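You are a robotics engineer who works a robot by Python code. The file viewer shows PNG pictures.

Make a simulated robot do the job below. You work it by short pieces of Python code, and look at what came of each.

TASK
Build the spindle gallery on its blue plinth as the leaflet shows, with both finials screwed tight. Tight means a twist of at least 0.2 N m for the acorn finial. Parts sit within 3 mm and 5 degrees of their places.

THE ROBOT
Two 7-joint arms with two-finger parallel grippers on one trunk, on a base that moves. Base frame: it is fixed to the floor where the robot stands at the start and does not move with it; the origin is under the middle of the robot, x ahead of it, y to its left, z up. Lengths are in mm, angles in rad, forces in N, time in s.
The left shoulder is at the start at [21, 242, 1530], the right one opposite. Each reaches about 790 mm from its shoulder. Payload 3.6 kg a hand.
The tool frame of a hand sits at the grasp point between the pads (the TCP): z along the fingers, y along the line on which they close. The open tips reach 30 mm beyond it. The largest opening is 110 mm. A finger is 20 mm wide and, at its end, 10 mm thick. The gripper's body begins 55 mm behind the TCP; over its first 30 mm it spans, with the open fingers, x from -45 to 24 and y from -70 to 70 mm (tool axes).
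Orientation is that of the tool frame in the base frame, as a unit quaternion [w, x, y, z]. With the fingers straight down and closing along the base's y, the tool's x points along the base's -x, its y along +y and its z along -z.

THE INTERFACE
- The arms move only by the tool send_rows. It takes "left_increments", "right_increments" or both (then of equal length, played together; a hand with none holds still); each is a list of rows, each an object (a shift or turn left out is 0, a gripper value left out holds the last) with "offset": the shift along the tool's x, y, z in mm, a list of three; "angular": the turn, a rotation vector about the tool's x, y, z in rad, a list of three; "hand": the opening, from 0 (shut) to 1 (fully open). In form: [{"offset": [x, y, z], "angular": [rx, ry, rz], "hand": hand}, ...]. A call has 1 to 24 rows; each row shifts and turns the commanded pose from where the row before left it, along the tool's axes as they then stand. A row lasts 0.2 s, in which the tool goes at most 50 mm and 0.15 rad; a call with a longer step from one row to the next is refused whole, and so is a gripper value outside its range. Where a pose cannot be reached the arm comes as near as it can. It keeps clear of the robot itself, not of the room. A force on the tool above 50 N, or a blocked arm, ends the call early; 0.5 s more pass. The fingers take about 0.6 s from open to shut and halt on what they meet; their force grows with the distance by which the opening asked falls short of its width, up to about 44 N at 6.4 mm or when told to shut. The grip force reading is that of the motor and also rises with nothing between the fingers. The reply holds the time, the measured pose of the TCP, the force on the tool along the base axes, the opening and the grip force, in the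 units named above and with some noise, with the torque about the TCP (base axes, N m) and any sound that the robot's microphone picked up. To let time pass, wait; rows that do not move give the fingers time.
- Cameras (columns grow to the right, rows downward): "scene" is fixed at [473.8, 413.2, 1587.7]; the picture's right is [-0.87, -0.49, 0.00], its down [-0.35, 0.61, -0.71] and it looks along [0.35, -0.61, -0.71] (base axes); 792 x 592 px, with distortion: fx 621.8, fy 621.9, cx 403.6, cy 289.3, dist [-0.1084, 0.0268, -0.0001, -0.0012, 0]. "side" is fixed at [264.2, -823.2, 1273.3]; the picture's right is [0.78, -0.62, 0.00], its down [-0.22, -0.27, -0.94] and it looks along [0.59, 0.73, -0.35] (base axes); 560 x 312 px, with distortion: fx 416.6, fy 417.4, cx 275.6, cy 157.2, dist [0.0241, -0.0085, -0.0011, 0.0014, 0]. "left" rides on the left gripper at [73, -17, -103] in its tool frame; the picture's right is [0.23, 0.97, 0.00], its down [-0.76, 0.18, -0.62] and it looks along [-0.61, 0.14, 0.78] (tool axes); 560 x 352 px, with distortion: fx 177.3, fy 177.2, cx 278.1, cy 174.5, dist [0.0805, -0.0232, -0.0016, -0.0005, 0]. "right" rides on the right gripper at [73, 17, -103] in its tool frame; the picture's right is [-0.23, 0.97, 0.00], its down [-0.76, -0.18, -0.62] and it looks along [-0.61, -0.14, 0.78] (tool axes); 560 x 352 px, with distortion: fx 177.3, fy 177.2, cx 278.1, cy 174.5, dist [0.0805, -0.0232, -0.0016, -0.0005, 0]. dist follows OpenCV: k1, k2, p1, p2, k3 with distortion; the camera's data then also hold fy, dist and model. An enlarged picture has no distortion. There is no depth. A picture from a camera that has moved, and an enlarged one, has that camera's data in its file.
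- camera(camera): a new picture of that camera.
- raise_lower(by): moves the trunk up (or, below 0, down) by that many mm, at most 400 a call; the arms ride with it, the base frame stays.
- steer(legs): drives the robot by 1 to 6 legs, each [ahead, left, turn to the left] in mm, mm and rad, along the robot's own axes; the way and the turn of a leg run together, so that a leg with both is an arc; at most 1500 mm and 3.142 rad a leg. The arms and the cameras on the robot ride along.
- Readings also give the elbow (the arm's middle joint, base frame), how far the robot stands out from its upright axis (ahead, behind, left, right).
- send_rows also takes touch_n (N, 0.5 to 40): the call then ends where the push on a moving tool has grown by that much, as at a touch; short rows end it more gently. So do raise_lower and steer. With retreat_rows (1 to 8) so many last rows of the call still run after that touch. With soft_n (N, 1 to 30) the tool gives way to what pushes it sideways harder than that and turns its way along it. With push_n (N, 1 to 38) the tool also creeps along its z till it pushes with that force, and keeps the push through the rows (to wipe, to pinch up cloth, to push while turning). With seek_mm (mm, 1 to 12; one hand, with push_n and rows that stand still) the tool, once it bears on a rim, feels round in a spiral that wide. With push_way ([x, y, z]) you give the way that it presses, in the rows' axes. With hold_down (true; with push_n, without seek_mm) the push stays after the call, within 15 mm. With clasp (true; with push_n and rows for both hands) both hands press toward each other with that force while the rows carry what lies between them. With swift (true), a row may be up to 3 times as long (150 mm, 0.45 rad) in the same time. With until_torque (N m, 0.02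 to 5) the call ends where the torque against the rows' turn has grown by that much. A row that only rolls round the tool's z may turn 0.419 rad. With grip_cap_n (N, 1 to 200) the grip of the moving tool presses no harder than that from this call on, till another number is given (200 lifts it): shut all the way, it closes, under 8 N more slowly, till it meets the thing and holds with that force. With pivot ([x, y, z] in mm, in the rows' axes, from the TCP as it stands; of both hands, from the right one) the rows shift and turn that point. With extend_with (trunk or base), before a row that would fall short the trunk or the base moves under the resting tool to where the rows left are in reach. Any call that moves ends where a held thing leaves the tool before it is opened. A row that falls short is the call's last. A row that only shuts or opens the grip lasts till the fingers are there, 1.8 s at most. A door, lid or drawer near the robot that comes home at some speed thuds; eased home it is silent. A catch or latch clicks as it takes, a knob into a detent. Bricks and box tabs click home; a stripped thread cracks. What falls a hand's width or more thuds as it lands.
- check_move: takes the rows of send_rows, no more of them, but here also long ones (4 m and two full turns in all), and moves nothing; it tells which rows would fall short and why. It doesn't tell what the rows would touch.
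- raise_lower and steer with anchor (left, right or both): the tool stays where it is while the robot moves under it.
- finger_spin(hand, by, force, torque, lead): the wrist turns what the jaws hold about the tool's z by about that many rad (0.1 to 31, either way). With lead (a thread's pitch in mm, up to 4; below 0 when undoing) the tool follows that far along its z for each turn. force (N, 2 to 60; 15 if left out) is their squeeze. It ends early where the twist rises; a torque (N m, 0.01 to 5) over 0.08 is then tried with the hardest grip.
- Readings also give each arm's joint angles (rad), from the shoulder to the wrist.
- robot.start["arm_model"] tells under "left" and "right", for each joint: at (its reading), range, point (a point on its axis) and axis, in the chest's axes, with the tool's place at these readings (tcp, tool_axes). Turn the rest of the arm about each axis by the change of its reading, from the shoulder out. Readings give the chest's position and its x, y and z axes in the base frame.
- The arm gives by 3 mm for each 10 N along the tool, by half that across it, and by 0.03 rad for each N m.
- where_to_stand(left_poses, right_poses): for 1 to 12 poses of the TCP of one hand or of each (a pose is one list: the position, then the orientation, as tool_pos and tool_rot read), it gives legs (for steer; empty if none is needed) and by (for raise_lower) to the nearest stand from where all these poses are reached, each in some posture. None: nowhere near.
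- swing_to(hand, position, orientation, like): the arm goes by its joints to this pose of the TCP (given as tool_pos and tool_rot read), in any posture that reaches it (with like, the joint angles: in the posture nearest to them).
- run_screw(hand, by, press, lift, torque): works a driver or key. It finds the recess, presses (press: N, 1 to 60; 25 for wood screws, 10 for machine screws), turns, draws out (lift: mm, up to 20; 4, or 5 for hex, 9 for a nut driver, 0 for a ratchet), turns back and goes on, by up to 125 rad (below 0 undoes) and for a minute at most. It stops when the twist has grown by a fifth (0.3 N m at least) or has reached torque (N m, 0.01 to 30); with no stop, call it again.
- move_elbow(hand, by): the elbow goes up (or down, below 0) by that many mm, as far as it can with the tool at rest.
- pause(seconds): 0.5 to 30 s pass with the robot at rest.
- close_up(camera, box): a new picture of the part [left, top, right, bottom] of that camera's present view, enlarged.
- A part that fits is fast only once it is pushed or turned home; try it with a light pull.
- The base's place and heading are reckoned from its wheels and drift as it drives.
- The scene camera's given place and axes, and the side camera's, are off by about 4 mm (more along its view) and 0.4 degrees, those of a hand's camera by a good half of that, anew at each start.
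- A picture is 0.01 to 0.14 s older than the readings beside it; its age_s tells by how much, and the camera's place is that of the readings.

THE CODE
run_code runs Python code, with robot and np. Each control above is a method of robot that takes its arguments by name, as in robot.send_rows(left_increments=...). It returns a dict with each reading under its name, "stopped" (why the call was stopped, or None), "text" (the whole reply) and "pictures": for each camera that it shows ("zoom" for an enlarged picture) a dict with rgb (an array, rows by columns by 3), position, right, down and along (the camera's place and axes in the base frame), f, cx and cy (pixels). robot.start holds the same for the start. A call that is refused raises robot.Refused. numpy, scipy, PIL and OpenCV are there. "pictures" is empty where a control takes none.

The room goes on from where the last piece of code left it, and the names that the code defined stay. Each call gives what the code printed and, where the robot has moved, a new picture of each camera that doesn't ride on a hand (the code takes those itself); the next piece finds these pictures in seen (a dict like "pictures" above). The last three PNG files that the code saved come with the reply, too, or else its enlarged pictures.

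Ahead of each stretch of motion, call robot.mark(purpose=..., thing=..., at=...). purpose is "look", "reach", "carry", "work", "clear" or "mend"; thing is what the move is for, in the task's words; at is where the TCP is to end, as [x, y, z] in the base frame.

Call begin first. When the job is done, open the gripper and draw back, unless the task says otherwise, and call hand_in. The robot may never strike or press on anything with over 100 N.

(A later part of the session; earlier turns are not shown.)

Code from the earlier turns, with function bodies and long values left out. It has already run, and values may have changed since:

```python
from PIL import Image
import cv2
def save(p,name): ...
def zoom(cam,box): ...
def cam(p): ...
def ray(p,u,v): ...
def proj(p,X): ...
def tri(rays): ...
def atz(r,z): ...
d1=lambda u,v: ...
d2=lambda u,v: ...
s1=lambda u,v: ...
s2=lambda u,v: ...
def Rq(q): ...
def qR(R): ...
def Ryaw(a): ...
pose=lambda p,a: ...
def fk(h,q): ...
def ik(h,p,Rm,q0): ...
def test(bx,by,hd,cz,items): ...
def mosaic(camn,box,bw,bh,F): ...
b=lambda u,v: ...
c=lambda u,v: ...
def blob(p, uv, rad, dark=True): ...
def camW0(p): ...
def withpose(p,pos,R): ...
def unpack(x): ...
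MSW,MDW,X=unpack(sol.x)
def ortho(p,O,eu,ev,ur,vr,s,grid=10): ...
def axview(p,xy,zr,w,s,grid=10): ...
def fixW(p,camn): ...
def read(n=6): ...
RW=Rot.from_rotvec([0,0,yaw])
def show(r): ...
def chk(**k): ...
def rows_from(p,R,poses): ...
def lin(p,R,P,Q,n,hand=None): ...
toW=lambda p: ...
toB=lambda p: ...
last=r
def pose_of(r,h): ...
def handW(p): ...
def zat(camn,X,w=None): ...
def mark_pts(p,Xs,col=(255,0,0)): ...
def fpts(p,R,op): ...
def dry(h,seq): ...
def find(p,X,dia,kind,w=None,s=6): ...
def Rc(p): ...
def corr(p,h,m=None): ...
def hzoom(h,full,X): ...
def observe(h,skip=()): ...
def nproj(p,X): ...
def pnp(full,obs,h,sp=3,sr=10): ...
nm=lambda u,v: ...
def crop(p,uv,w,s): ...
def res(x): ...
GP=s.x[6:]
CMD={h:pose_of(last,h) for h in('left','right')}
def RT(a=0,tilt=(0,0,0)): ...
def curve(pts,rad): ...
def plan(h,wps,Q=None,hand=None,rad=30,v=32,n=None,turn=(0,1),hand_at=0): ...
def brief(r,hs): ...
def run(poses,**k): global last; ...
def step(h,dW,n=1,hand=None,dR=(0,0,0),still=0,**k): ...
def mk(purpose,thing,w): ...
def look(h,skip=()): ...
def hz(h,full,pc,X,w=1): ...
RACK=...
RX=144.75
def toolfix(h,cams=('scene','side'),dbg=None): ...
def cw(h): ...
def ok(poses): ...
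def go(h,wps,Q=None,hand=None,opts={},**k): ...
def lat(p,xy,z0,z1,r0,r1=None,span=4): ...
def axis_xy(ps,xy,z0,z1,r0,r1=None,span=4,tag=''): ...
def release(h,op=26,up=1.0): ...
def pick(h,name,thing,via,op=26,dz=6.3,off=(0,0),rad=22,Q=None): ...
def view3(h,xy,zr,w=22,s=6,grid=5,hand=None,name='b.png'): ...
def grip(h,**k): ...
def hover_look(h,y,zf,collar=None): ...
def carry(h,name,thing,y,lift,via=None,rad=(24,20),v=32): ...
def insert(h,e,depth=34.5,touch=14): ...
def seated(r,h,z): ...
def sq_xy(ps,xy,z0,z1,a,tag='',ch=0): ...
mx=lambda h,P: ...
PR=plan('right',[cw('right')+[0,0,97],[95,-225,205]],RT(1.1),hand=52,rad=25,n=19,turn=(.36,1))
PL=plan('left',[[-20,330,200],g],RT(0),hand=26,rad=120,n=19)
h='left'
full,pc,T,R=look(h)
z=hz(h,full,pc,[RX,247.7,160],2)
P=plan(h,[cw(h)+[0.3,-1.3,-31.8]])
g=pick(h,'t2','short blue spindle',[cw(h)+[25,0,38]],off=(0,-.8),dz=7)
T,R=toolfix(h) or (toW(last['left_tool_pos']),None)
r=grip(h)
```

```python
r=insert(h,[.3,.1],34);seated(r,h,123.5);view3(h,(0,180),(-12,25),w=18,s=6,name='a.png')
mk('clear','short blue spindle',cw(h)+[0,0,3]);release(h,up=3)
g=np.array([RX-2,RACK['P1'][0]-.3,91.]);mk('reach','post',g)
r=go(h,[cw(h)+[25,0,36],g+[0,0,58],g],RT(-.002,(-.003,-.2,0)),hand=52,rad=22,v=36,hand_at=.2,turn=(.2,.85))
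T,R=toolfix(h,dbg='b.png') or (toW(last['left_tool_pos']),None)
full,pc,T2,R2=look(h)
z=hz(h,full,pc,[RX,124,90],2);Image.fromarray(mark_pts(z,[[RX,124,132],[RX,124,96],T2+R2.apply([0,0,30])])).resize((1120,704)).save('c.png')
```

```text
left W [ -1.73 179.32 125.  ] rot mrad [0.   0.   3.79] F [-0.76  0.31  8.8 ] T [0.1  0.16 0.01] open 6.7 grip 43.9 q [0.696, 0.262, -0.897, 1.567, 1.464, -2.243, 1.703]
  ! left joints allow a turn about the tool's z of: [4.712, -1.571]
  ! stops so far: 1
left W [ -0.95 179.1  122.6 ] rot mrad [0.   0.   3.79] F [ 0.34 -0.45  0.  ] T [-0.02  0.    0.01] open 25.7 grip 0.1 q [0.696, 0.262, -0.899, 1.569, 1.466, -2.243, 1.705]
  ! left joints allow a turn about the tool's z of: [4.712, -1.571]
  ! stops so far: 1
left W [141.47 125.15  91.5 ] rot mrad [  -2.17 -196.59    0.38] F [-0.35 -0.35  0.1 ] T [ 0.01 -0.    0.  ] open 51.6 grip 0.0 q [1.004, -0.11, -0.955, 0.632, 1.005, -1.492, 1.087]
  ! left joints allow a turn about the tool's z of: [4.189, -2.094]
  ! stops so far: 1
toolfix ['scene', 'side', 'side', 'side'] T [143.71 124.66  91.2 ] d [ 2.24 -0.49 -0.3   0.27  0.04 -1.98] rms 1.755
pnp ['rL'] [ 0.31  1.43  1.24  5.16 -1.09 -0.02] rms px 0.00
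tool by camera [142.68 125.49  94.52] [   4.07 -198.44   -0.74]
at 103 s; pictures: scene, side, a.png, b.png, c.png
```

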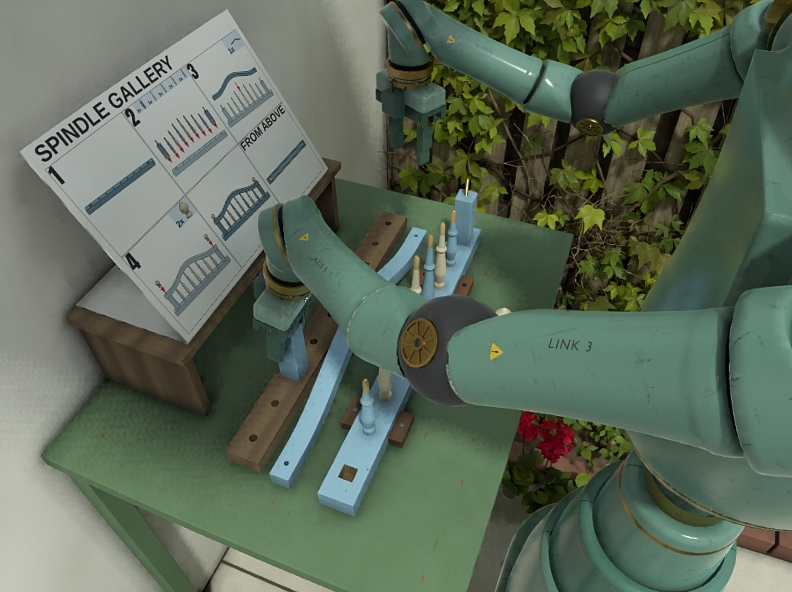

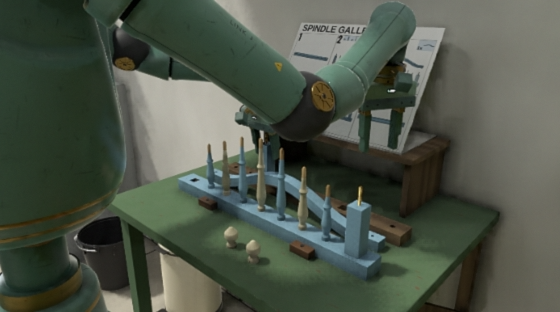

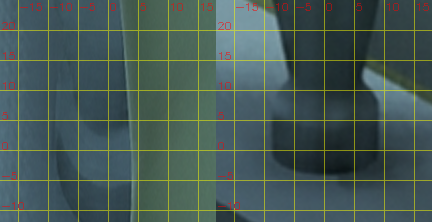

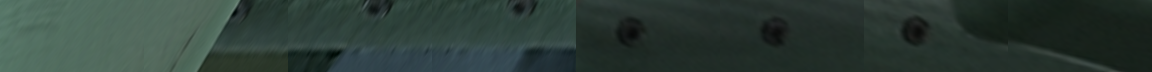

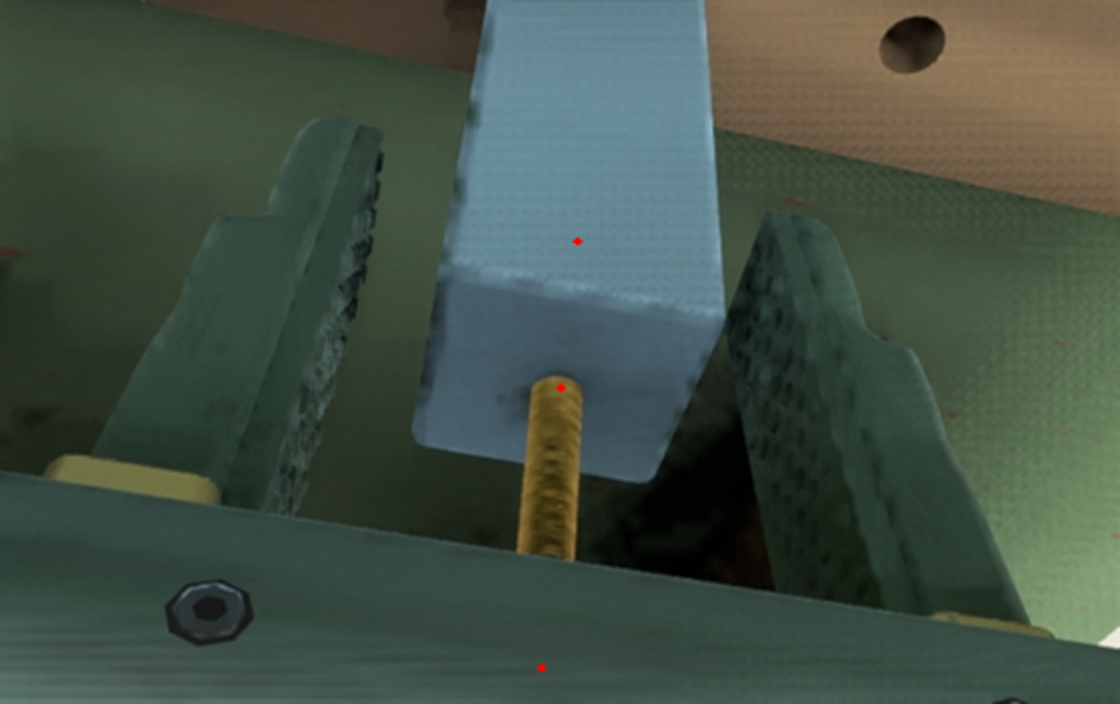

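```python
p,R=CMD[h];p2=p+RW.apply([0,-.7,0]);r=run({h:[(p2,R,42),(p2,R,0)]});assert 29<r[h+'_opening']<33
c0=cw(h);d=np.array([-RX,249.9-RACK['P1'][0],4]);mk('carry','post',c0+d)
r=go(h,[c0+[0,0,60],c0+[d[0]+22,d[1]-3,58],c0+d+[0,0,31]],rad=[28,24])
full,pc,T,R=look(h);toolfix(h)
ps=view3(h,(0,249.9),(-15,60),w=30,s=7,hand=(full,pc))
sq_xy(ps[1:],(0,249.9),42,58,16,'post',1)
pz=[zat('side',[0,250,75]),hz(h,full,pc,[0,250,75])];sq_xy(pz,(0,249.9),70,85,16,'post up',1)
```

```text
left W [143.71 122.5   92.6 ] rot mrad [  -4.17 -196.44    0.38] F [0.45 0.34 2.4 ] T [-0.11 -0.01 -0.01] open 31.3 grip 44.0 q [1.005, -0.112, -0.953, 0.632, 1.005, -1.492, 1.086]
  ! left joints allow a turn about the tool's z of: [4.014, -2.094]
  ! stops so far: 1
left W [ -2.95 249.42 127.1 ] rot mrad [  -4.17 -196.44    0.38] F [ 0.33  0.86 -1.  ] T [-0.   -0.02  0.06] open 31.3 grip 43.8 q [0.564, 0.49, -0.834, 1.831, 1.257, -2.056, 1.564]
  ! left joints allow a turn about the tool's z of: [4.712, -1.92]
  ! stops so far: 1
Traceback (most recent call last):
  File "code23", line 38, in look
    full,obs=observe(h,skip);pc=pnp(full,obs,h);VIEWS.append((h,full,obs,pose_of(last,h)))
                                ~~~^^^^^^^^^^^^
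  File "code20", line 40, in pnp
    s=least_squares(lambda x:np.r_[((nproj(mk(x),X)-U)*1060/.4).ravel(),x[:3]/sp,x[3:]/sr],np.zeros(6),loss='soft_l1',f_scale=2)
  File "code20", line 40, in <lambda>
    s=least_squares(lambda x:np.r_[((nproj(mk(x),X)-U)*1060/.4).ravel(),x[:3]/sp,x[3:]/sr],np.zeros(6),loss='soft_l1',f_scale=2)
                                     ~~~~~^^^^^^^^^
  File "code20", line 36, in nproj
    d=np.array(X)-p['position'];return np.array([d@p['right'],d@p['down']]).T/np.array(d@p['along'])[...,None]
      ~~~~~~~~~~~^~~~~~~~~~~~~~
ValueError: operands could not be broadcast together with shapes (0,) (3,)
at 107 s; pictures: scene, side, 465_zoom.png, 466_zoom.png, 467_zoom.png
```

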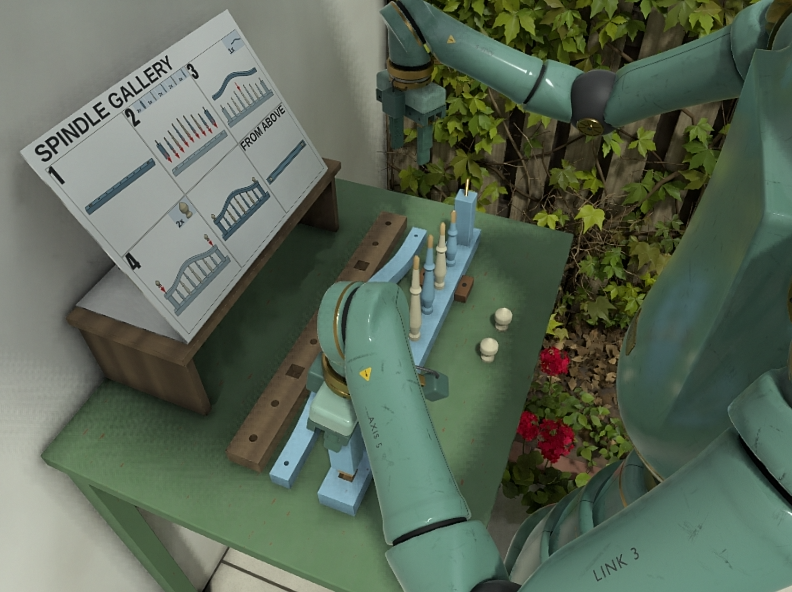

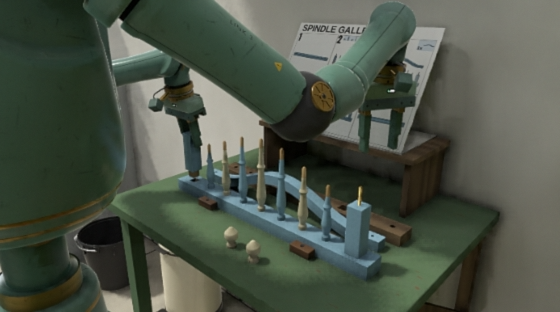

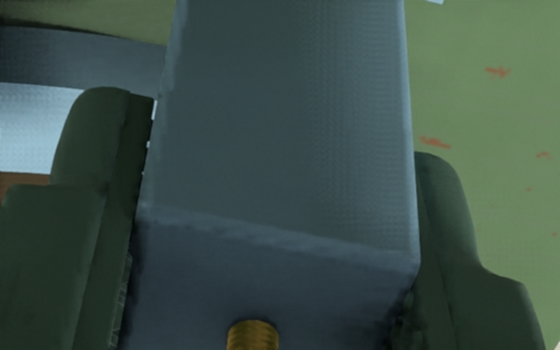

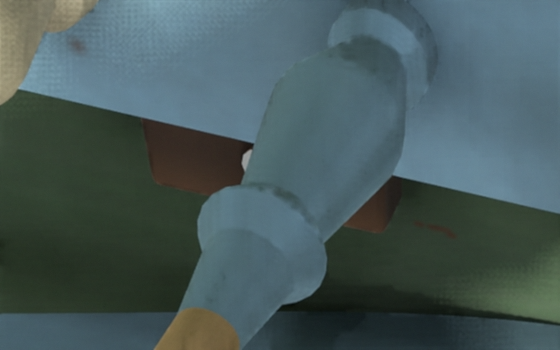

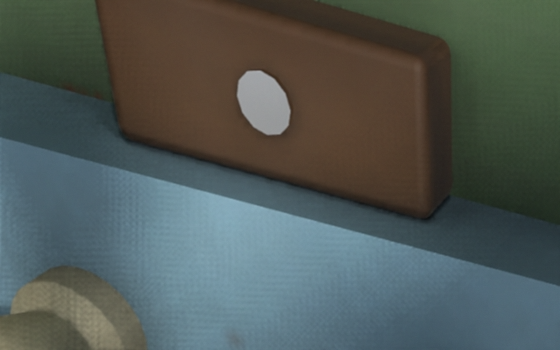

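```python
ps=view3(h,(0,249.9),(-25,60),w=30,s=7)
sq_xy(ps,(0,249.9),45,58,16,'post',1);sq_xy(ps,(0,249.9),17,21,10,'tenon')
pz=[zat('scene',[0,250,75]),zat('side',[0,250,75])];sq_xy(pz,(0,249.9),65,75,16,'post up',1)
```

```text
post [(1.0, 11.9), (-0.4, 20.6)] [-0.85 -0.52]
tenon [(1.94, 1.5), (-0.5, 12.8)] [-1.5  -1.27]
post up [(0.9, 6.8), (-0.38, 20.3)] [-0.78 -0.45]
at 107 s; pictures: b.png
```

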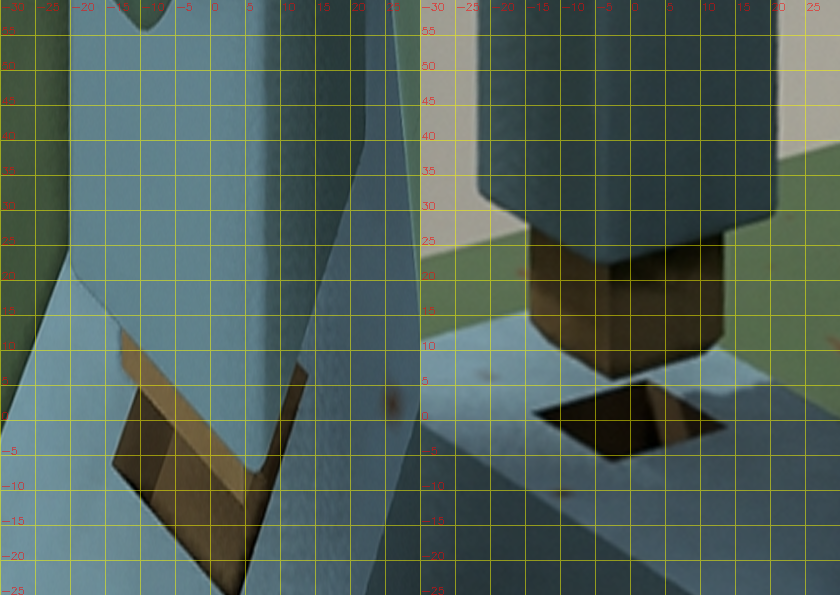

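```python
r=insert(h,[-.9,-.5],36,18);seated(r,h,95.7);view3(h,(0,249.9),(-35,20),w=30,s=6,name='a.png')
mk('clear','post',[-175,390,150]);release(h,op=52,up=4)
r=go(h,[cw(h)+[0,0,75],[-175,390,150]],RT(0),hand=48,rad=30,turn=(.25,1),hand_at=.5)
TIPS=[(249.9,136,3),(180,116.5,4),(120,137.5,4),(60,160.7,4),(0,170.5,4),(-60,160.7,4),(-120,137.5,4),(-180,116.5,4),(-250.1,136,3)]
def tips(name='b.png'):
    ims=[];out=[]
    for y,t,rr in TIPS:
        ps=[zat(c_,[0,y,t-8]) for c_ in('scene','side')];out.append(axis_xy(ps,(0,y),t-14,t-6,rr,tag=str(y)))
        ims.append(np.vstack([axview(z,(0,y),(t-25,t+8),10,6,5) for z in ps]))
    Image.fromarray(np.hstack(ims)).save(name);return out
TP=tips()
```

```text
left W [ -2.97 249.32  96.7 ] rot mrad [  -4.46 -200.62   -1.48] F [-2.73  1.41 14.4 ] T [-0.02  0.16  0.02] open 31.3 grip 43.9 q [0.532, 0.475, -0.85, 1.751, 1.154, -1.929, 1.468]
  ! left joints allow a turn about the tool's z of: [4.712, -2.094]
  ! stops so far: 1
left W [ -2.11 249.    95.9 ] rot mrad [  -4.46 -200.62   -1.48] F [-0.37  0.26 -0.3 ] T [ 0.03 -0.01  0.  ] open 52.2 grip 0.1 q [0.532, 0.475, -0.85, 1.747, 1.148, -1.923, 1.464]
  ! left joints allow a turn about the tool's z of: [4.712, -2.094]
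  ! stops so far: 1
left W [-176.61  389.47  150.4 ] rot mrad [ 3.85 -2.28  1.79] F [-0.03  0.51  0.2 ] T [0.01 0.01 0.01] open 48.2 grip 0.1 q [0.084, 1.141, -0.574, 2.374, 1.496, -1.88, 1.562]
  ! left joints allow a turn about the tool's z of: [4.538, -1.396]
  ! stops so far: 1
249.9 offs [(np.float64(-0.1), 14.9), (np.float64(-0.06), 16.2)] xy [0.03 0.15] res [0. 0.]
180 offs [(np.float64(0.1), 13.7), (np.float64(0.2), 17.1)] xy [ 0.03 -0.29] res [-0. -0.]
120 offs [(np.float64(0.0), 13.1), (np.float64(-0.1), 19.0)] xy [-0.05  0.1 ] res [0. 0.]
60 offs [(np.float64(-0.4), 17.1), (np.float64(0.12), 14.4)] xy [0.35 0.21] res [0. 0.]
0 offs [(np.float64(-0.1), 16.4), (np.float64(0.4), 13.3)] xy [ 0.23 -0.34] res [-0. -0.]
-60 offs [(np.float64(-0.16), 9.7), (np.float64(0.44), 17.5)] xy [ 0.28 -0.34] res [-0. -0.]
-120 offs [(np.float64(-0.04), 14.6), (np.float64(0.4), 22.5)] xy [ 0.16 -0.39] res [-0. -0.]
-180 offs [(np.float64(-0.2), 8.5), (np.float64(0.4), 17.2)] xy [ 0.28 -0.29] res [ 0. -0.]
-250.1 offs [(np.float64(0.2), 16.4), (np.float64(-0.4), 24.4)] xy [-0.28  0.3 ] res [-0.  0.]
at 113 s; pictures: scene, side, a.png, b.png
```

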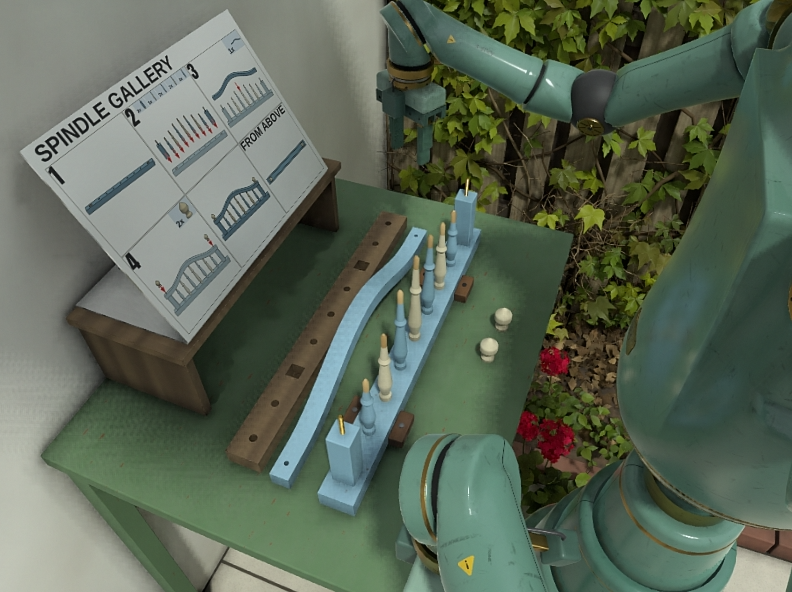

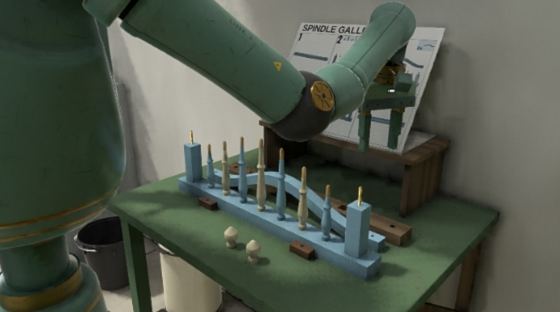

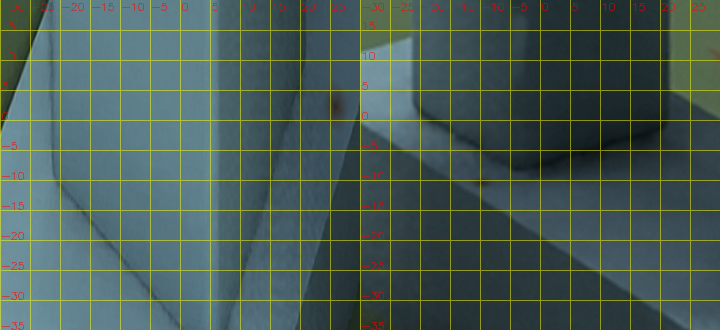

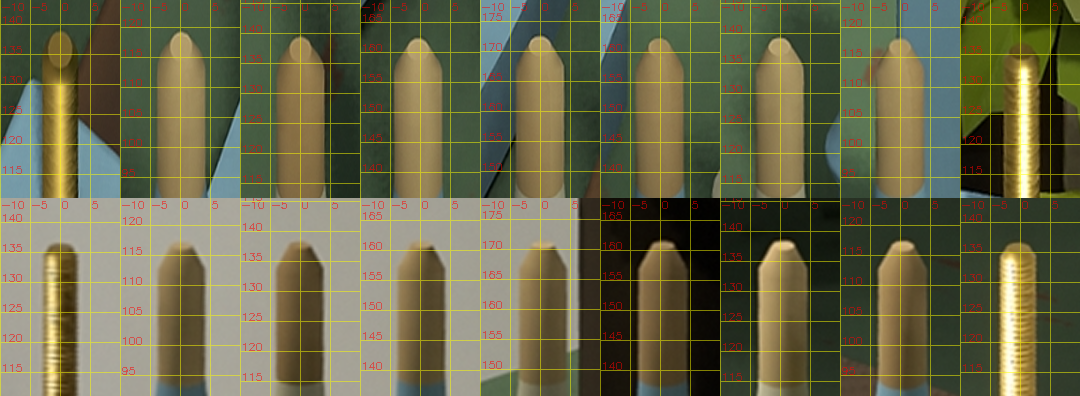

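```python
h='right'
g=np.array([84.35+.8,14.25+.3,56.5]);mk('reach','rail',g)
r=go(h,[g+[0,0,85],g],RT(np.pi/2+.004),hand=48,rad=48,turn=(0,.5))
def toolfix2(h,cams=('scene','side')):
    try: return toolfix(h,cams)
    except Exception as e: print(repr(e))
toolfix2(h,('side',))
zs=zat('scene',[84,14,50]);zd=zat('side',[84,14,50])
full=robot.camera(camera=h)['pictures'][h];zh=zoom(h,[180,100,380,226])
Image.fromarray(np.hstack([zs['rgb'],np.pad(np.vstack([zd['rgb'],zh['rgb'][:276]]),((0,0),(0,0),(0,0)))])).save('a.png')
```

```text
right W [83.48 14.74 56.9 ] rot mrad [  -1.9     4.59 1573.66] F [ 0.15 -0.33 -0.7 ] T [-0.03 -0.02  0.  ] open 48.1 grip 0.1 q [0.712, -0.244, -0.197, 0.824, 2.489, 1.848, 1.279]
  ! right joints allow a turn about the tool's z of: [1.047, -4.363]
  ! stops so far: 1
toolfix ['side', 'side', 'side'] T [83.08 14.97 56.5 ] d [-0.4   0.23 -0.4  -0.   -0.04 -0.06] rms 0.13
at 117 s; pictures: scene, side, a.png
```

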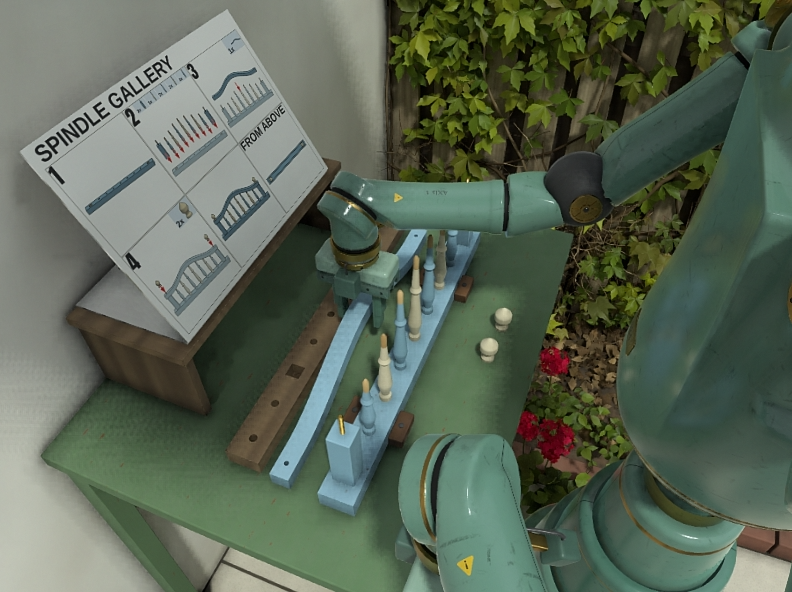

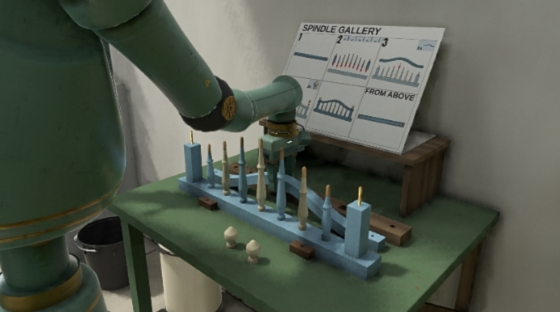

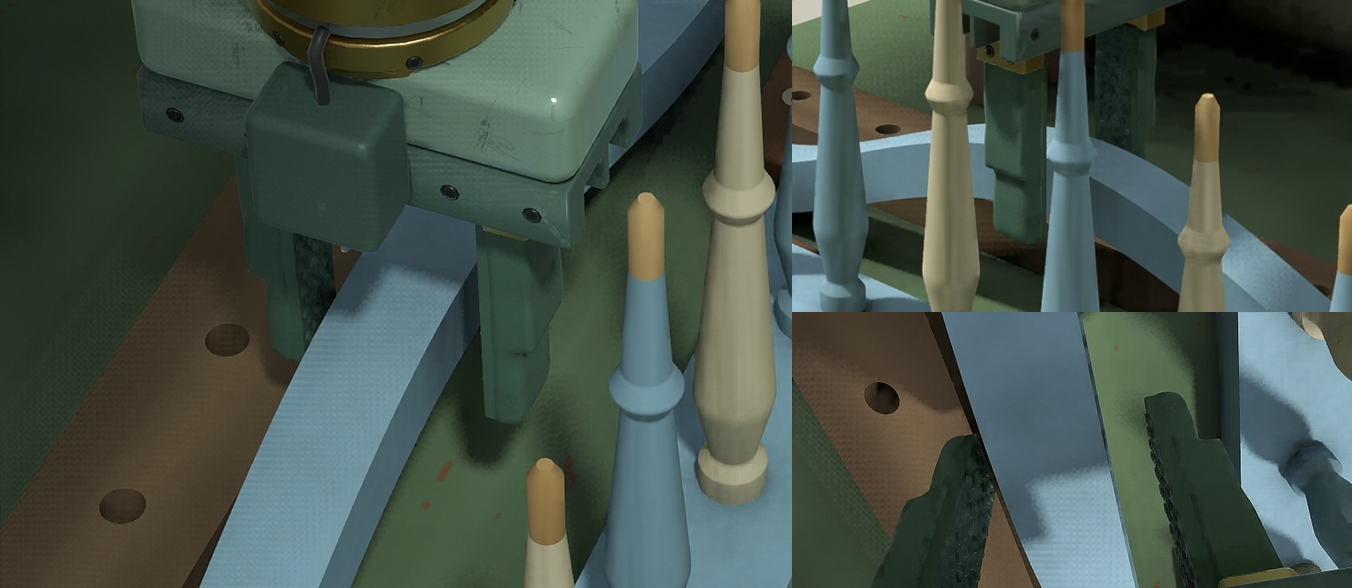

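```python
p,R=CMD[h];p2=p+RW.apply([1,-.4,0]);r=run({h:[(p2,R,38),(p2,R,0)]});assert 25<r[h+'_opening']<29
c0=cw(h);d=np.array([-84.35,-14.3,130]);mk('carry','rail',c0+d);RAIL0=c0.copy()
r=go(h,[c0+[0,0,186],c0+[d[0]+14,d[1]+2,186],c0+d+[0,0,45]],rad=[50,14],v=28)
def railview(zb,name='a.png'):
    out={};ims=[]
    for n,y in(('L',249.9),('R',-250.1)):
        for c_ in('scene','side'): out[n,c_]=zat(c_,[0,y,zb+10])
        ims.append(np.hstack([ortho(out[n,c_],[0,y,zb+24],[0,-1,0],[1,0,0],(-28,28),(-22,22),8,5) for c_ in('scene','side')]+[axview(out[n,'side'],(0,y),(zb-12,zb+32),28,8,5)]))
    Image.fromarray(np.vstack(ims)).save(name);return out
RV=railview(145)
```

```text
right W [82.6  14.97 57.5 ] rot mrad [   0.32    4.43 1572.15] F [-0.51 -0.73  0.2 ] T [ 0.09 -0.01  0.01] open 27.8 grip 43.9 q [0.723, -0.244, -0.195, 0.813, 2.489, 1.85, 1.278]
  ! right joints allow a turn about the tool's z of: [1.047, -4.363]
  ! stops so far: 1
right W [ -0.5    1.49 230.8 ] rot mrad [  -2.06    2.38 1572.15] F [ 0.07  0.49 -1.8 ] T [ 0.02 -0.02 -0.01] open 27.9 grip 44.1 q [0.834, 0.232, -0.806, 1.717, 2.615, 2.876, 1.213]
  ! right joints allow a turn about the tool's z of: [1.745, -4.363]
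  ! stops so far: 1
at 121 s; pictures: scene, side, a.png
```

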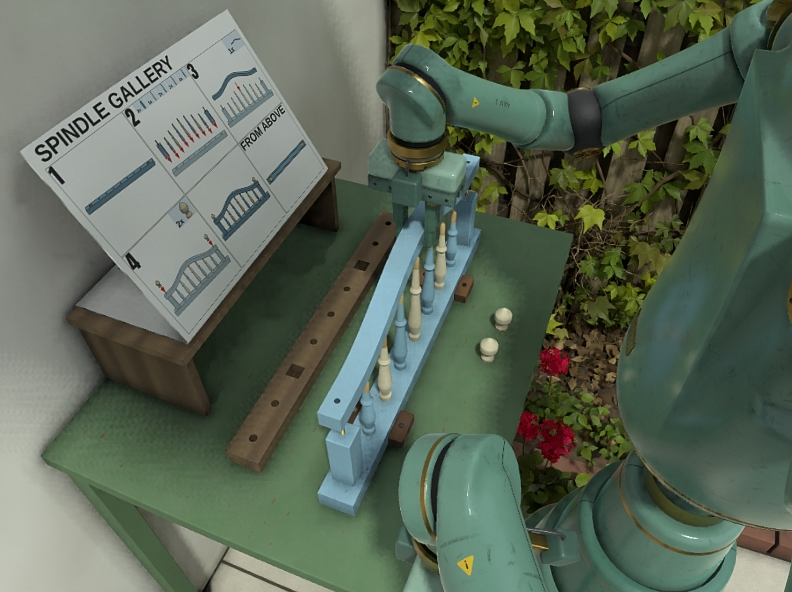

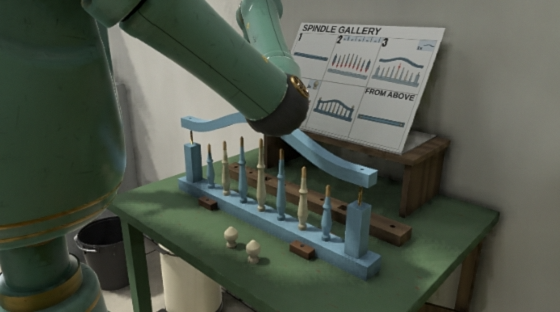

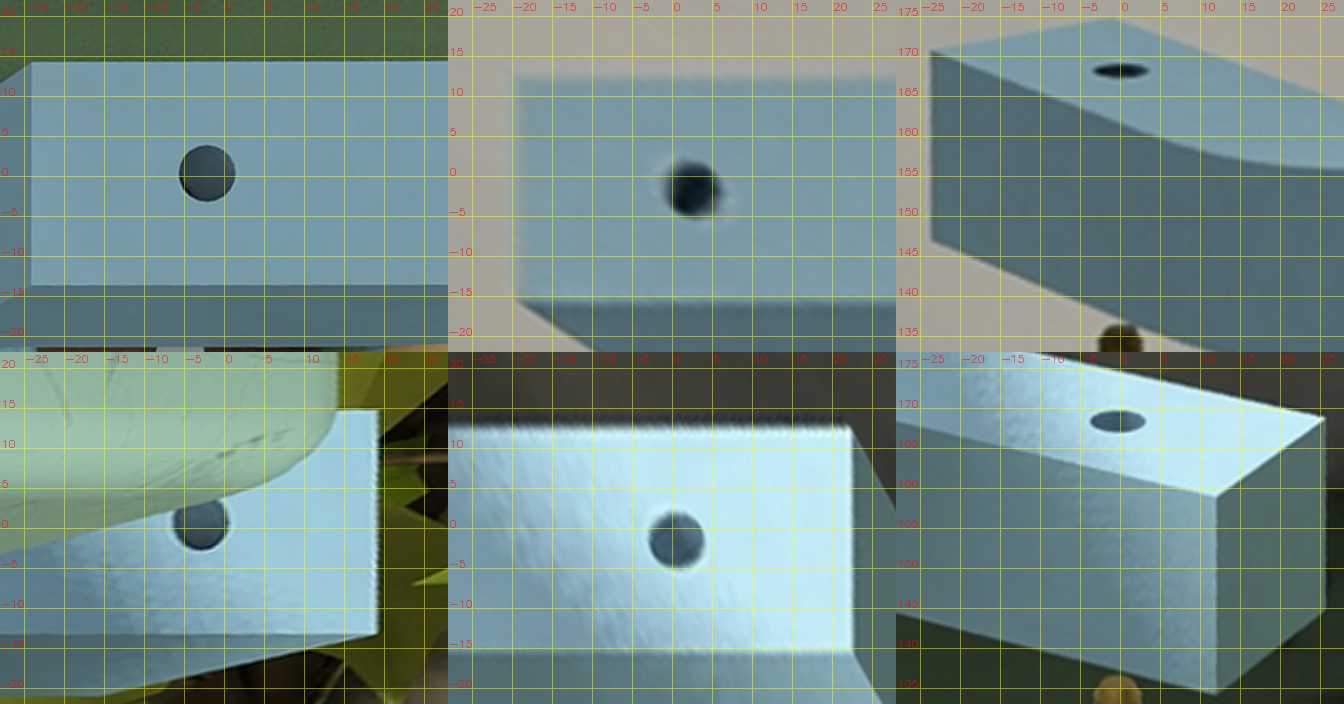

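```python
def tri2(y,zt,a,b_):
    rs=[]
    for m,(u,x) in((MSW,a),(MDW,b_)):
        d=np.array([x,y-u,zt])-m['position'];rs.append((m['position'],d/np.linalg.norm(d)))
    X,e=tri(rs);return X-[0,y,0],e
eL,_=tri2(249.9,169,(-2.1,.35),(2.5,-1.7));print(eL,_);eR,_=tri2(-250.1,169,(-2.85,.75),(.6,-1.45));print(eR,_)
print(eL[:2]-TP[0],eR[:2]-TP[-1])
```

```text
[  0.88   1.31 167.76] [0.08001751994699825, 0.08001751994701864]
[  1.22   0.99 167.76] [0.02582680083538266, 0.025826800835322575]
[0.85 1.16] [1.5  0.69]
at 121 s; pictures: none, as the robot has not moved
```

```python
r=step(h,[-.9,-.95,-6],n=3,dR=(0,0,-.001))
RV=railview(137.8)
def rail_meas(RV,zt):
    o={}
    for n,y in(('L',249.9),('R',-250.1)):
        f=[]
        for c_ in('scene','side'):
            s=8;im=ortho(RV[n,c_],[0,y,zt],[0,-1,0],[1,0,0],(-9,9),(-9,9),s,0);g_=cv2.GaussianBlur(im[...,2].astype(np.float32),(0,0),1)
            yy,xx=np.mgrid[-36:37,-36:37];rr=np.hypot(xx,yy)/s;k=np.where((rr>2.5)&(rr<3.5),-1.,0)/((rr>2.5)&(rr<3.5)).sum()+np.where((rr>=3.5)&(rr<4.5),1.,0)/((rr>=3.5)&(rr<4.5)).sum()
            sc=cv2.filter2D(g_,-1,k);j,i=np.unravel_index(sc.argmax(),sc.shape);f.append((i/s-9,9-j/s))
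        o[n],e=tri2(y,zt,*f);print(n,f,o[n],np.round(e,2))
    return o
o=rail_meas(RV,161.8)
```

```text
right W [  0.21  -1.24 224.  ] rot mrad [  -1.89    4.59 1572.15] F [ 0.91 -0.03 -2.3 ] T [ 0.01  0.04 -0.02] open 27.9 grip 44.3 q [0.812, 0.232, -0.794, 1.721, 2.606, 2.861, 1.211]
  ! right joints allow a turn about the tool's z of: [1.745, -4.363]
  ! stops so far: 1
L [(np.float64(0.5), np.float64(-0.625)), (np.float64(3.25), np.float64(-1.625))] [ -0.22  -1.05 161.03] [0.13 0.13]
R [(np.float64(0.375), np.float64(-0.375)), (np.float64(2.125), np.float64(-1.625))] [ -0.16  -1.29 161.14] [0.03 0.03]
at 122 s; pictures: scene, side, a.png
```

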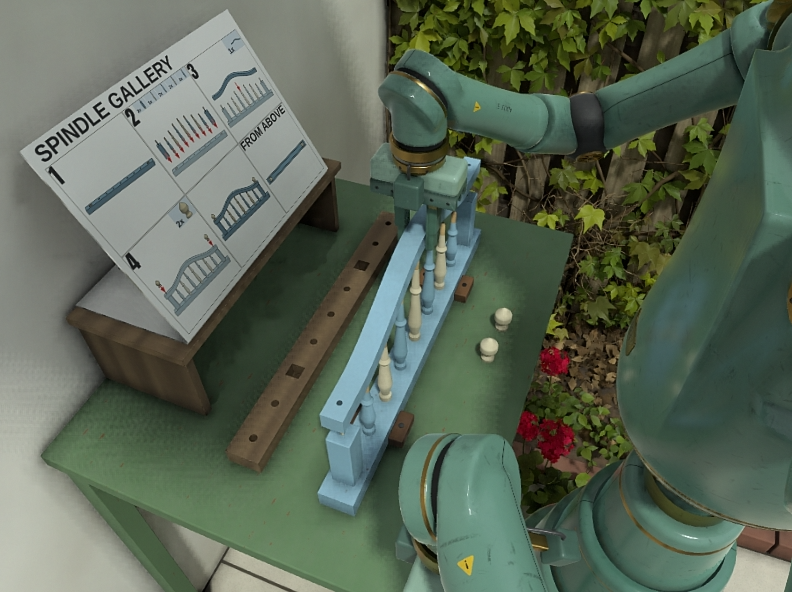

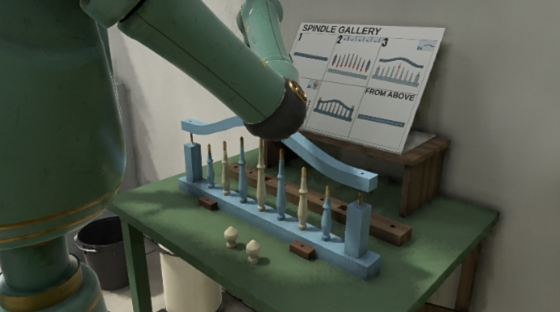

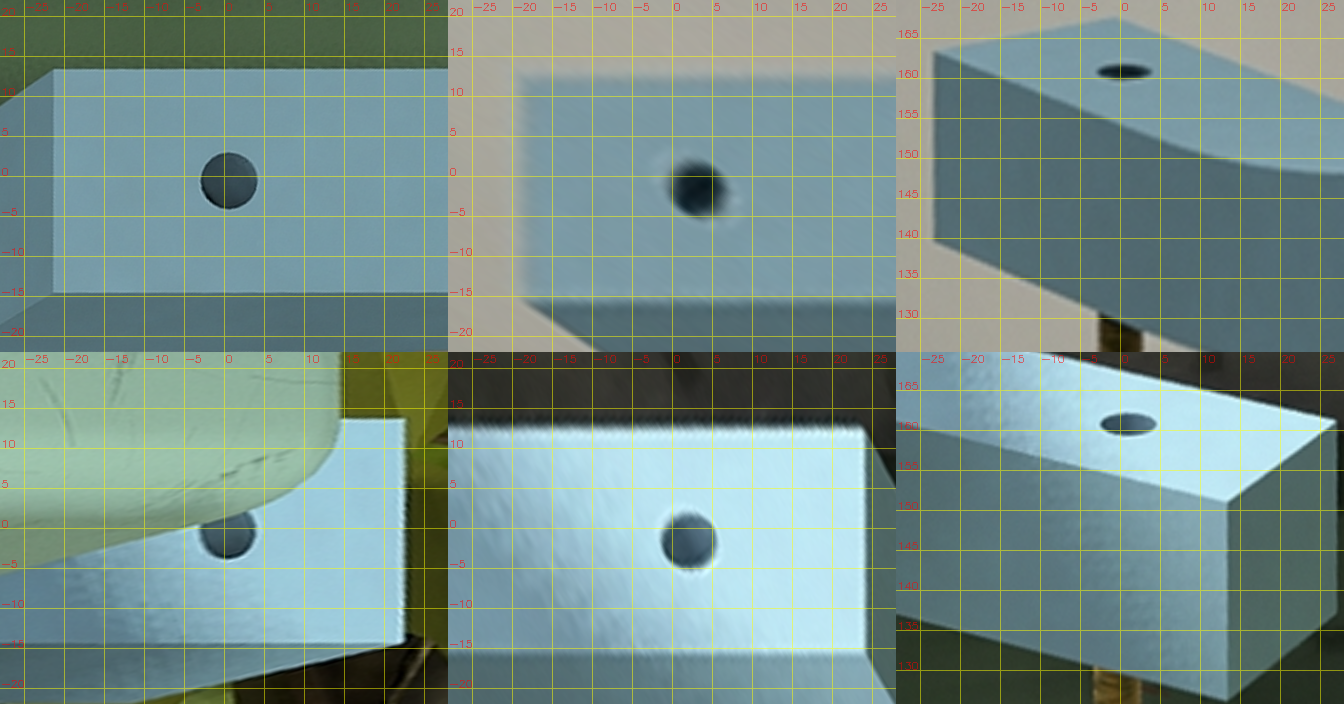

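```python
r=step(h,[0.1,1.2,-.5],n=1)
RV=railview(136.6);o=rail_meas(RV,160.6)
eL=o['L'][:2]-TP[0];eR=o['R'][:2]-TP[-1];print(eL,eR)
if max(np.linalg.norm(eL),np.linalg.norm(eR))<.8:
    r=step(h,[0,0,-16],n=6,touch_n=4);RV=railview(120.6);o=rail_meas(RV,144.6)
```

```text
right W [ -1.14   1.28 226.8 ] rot mrad [  -1.73    6.81 1572.14] F [-0.65  0.4  -2.4 ] T [-0.03 -0.02  0.02] open 27.9 grip 44.0 q [0.815, 0.229, -0.799, 1.719, 2.604, 2.864, 1.213]
  ! right joints allow a turn about the tool's z of: [1.745, -4.363]
  ! stops so far: 1
L [(np.float64(-0.25), np.float64(0.0)), (np.float64(-5.0), np.float64(2.5))] [ -0.39   0.96 161.89] [0.07 0.07]
R [(np.float64(1.625), np.float64(0.25)), (np.float64(-2.875), np.float64(3.125))] [ -0.36   0.8  162.25] [0.02 0.02]
[-0.42  0.81] [-0.08  0.5 ]
at 122 s; pictures: scene, side, a.png
```

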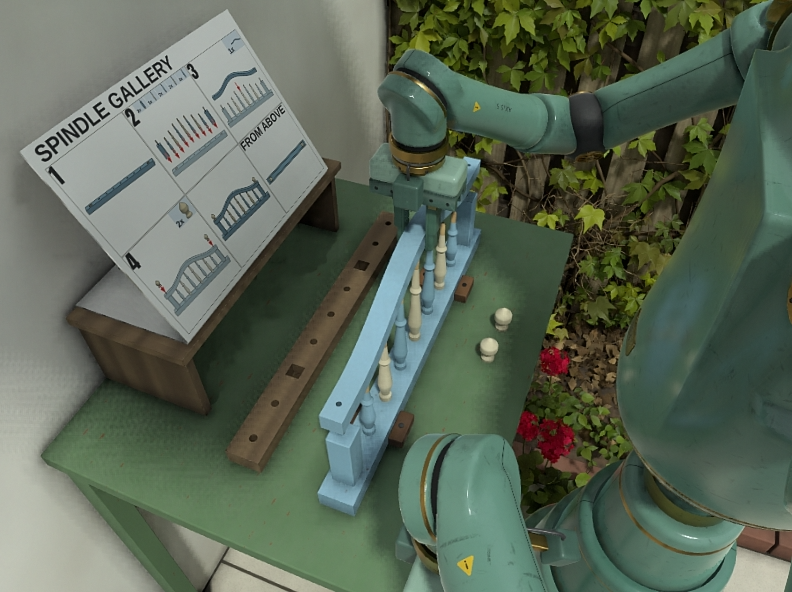

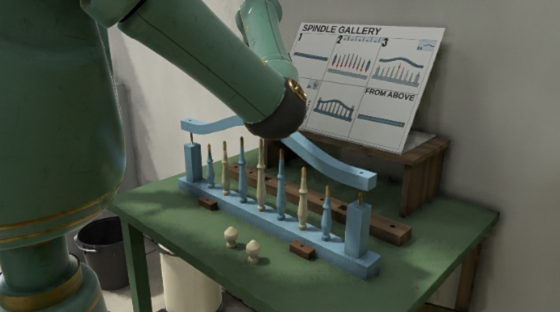

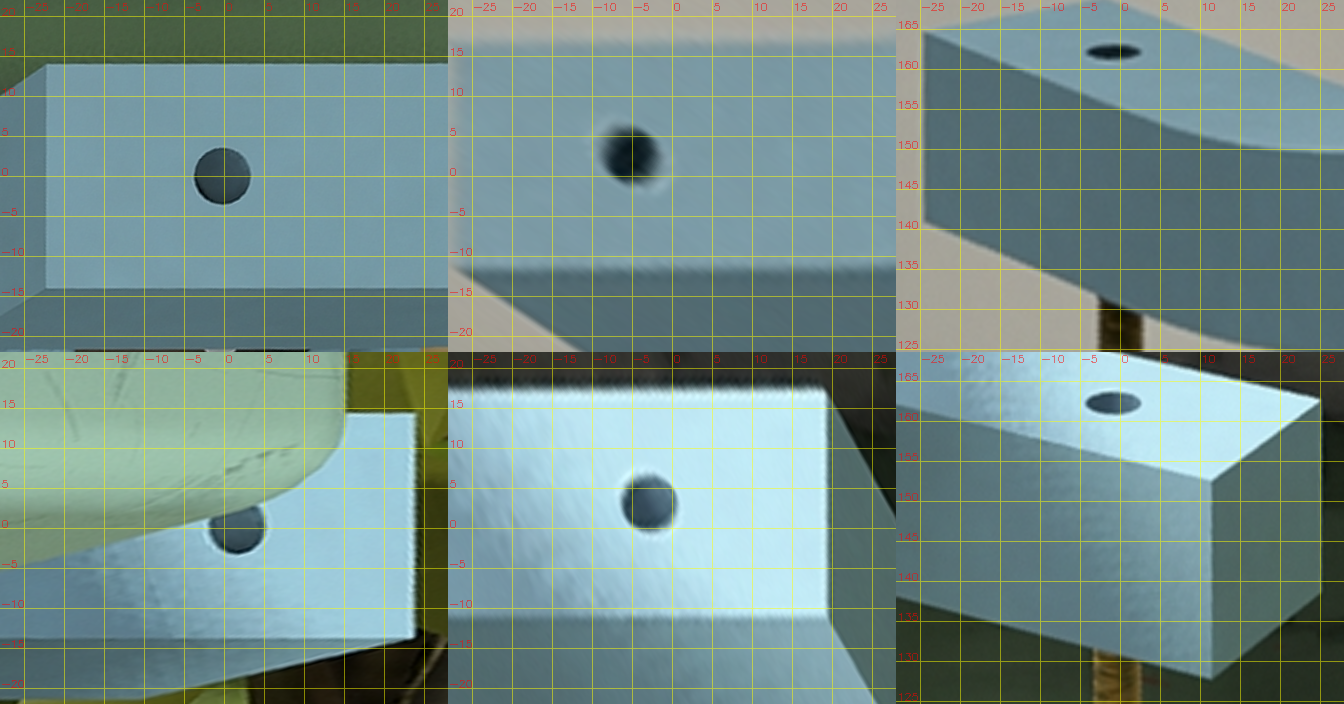

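```python
r=step(h,[0.1,0,-20],n=7,touch_n=4);RV=railview(116.6);o=rail_meas(RV,140.6)
```

```text
right W [ -1.62  -0.67 205.8 ] rot mrad [   0.48    6.65 1572.14] F [-0.31 -0.06 -2.9 ] T [-0.05 -0.03  0.02] open 27.9 grip 44.1 q [0.75, 0.201, -0.761, 1.695, 2.574, 2.801, 1.208]
  ! right joints allow a turn about the tool's z of: [1.745, -4.363]
  ! stops so far: 1
L [(np.float64(0.125), np.float64(0.25)), (np.float64(-2.875), np.float64(1.75))] [ -0.03   0.36 141.47] [0.02 0.02]
R [(np.float64(1.0), np.float64(0.25)), (np.float64(-1.375), np.float64(1.875))] [ -0.05   0.26 141.53] [0.03 0.03]
at 124 s; pictures: scene, side, a.png
```

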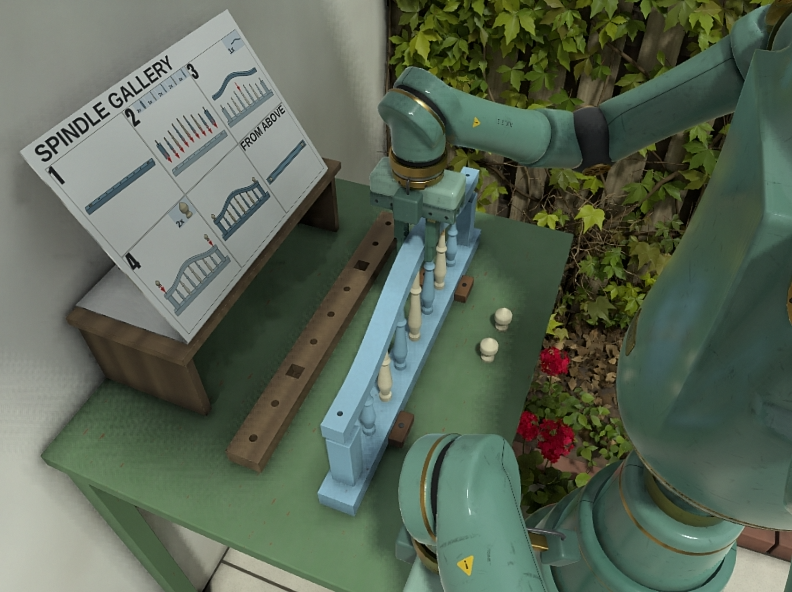

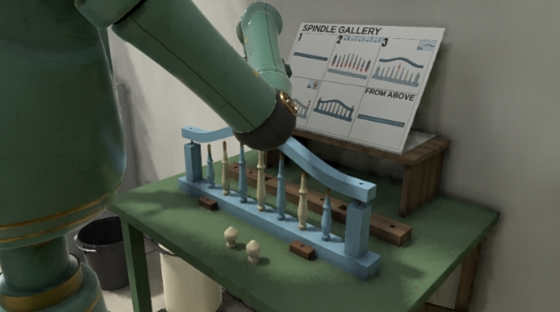

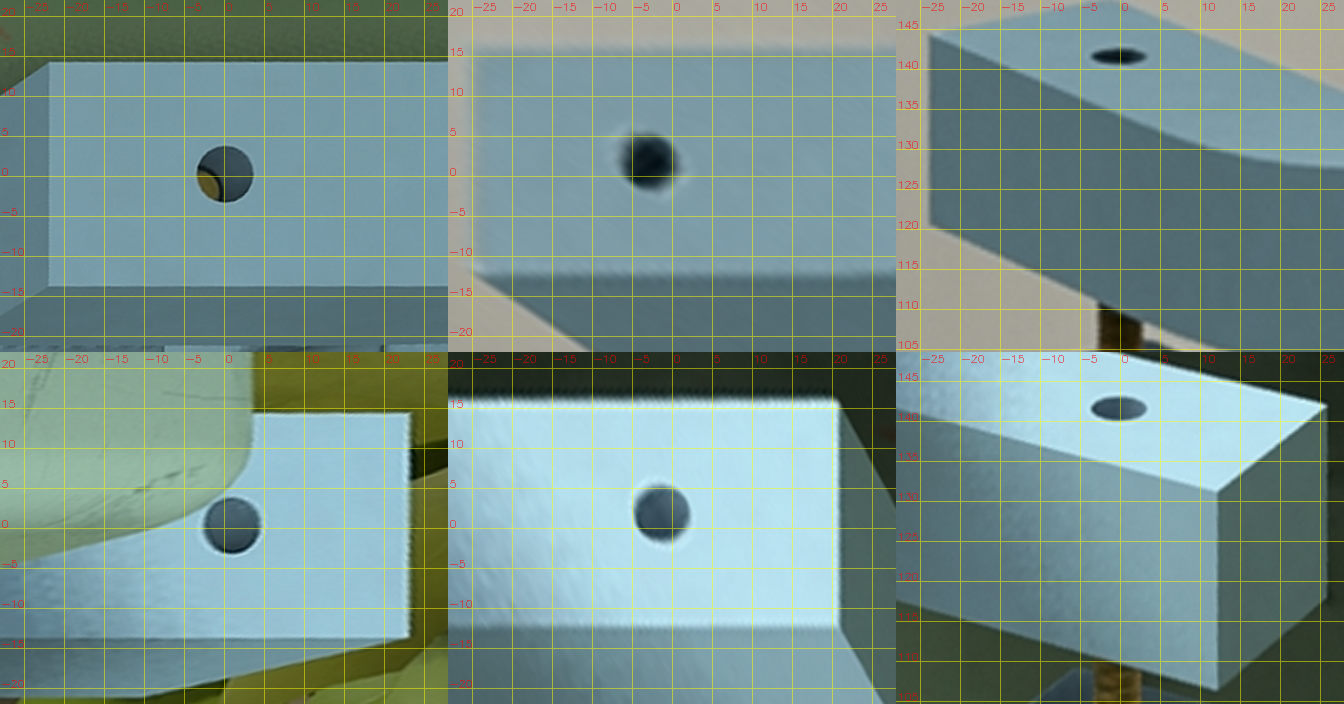

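```python
r=step(h,[0.1,-.2,-21.5],n=7,touch_n=15);RV=railview(100);o=rail_meas(RV,124)
```

```text
right W [ -1.34  -0.11 187.3 ] rot mrad [  -1.89    4.59 1572.15] F [-1.56 -0.28  8.5 ] T [0.04 0.09 0.01] open 27.9 grip 44.4 q [0.695, 0.171, -0.721, 1.667, 2.55, 2.737, 1.204]
  ! right joints allow a turn about the tool's z of: [1.92, -4.363]
  ! stops so far: 1
L [(np.float64(-0.625), np.float64(0.25)), (np.float64(-9.0), np.float64(5.25))] [ -0.22   1.76 126.52] [0.4 0.4]
R [(np.float64(-0.75), np.float64(-0.125)), (np.float64(-0.25), np.float64(-0.25))] [ -0.02   0.43 123.82] [0.06 0.06]
at 126 s; pictures: scene, side, a.png
```

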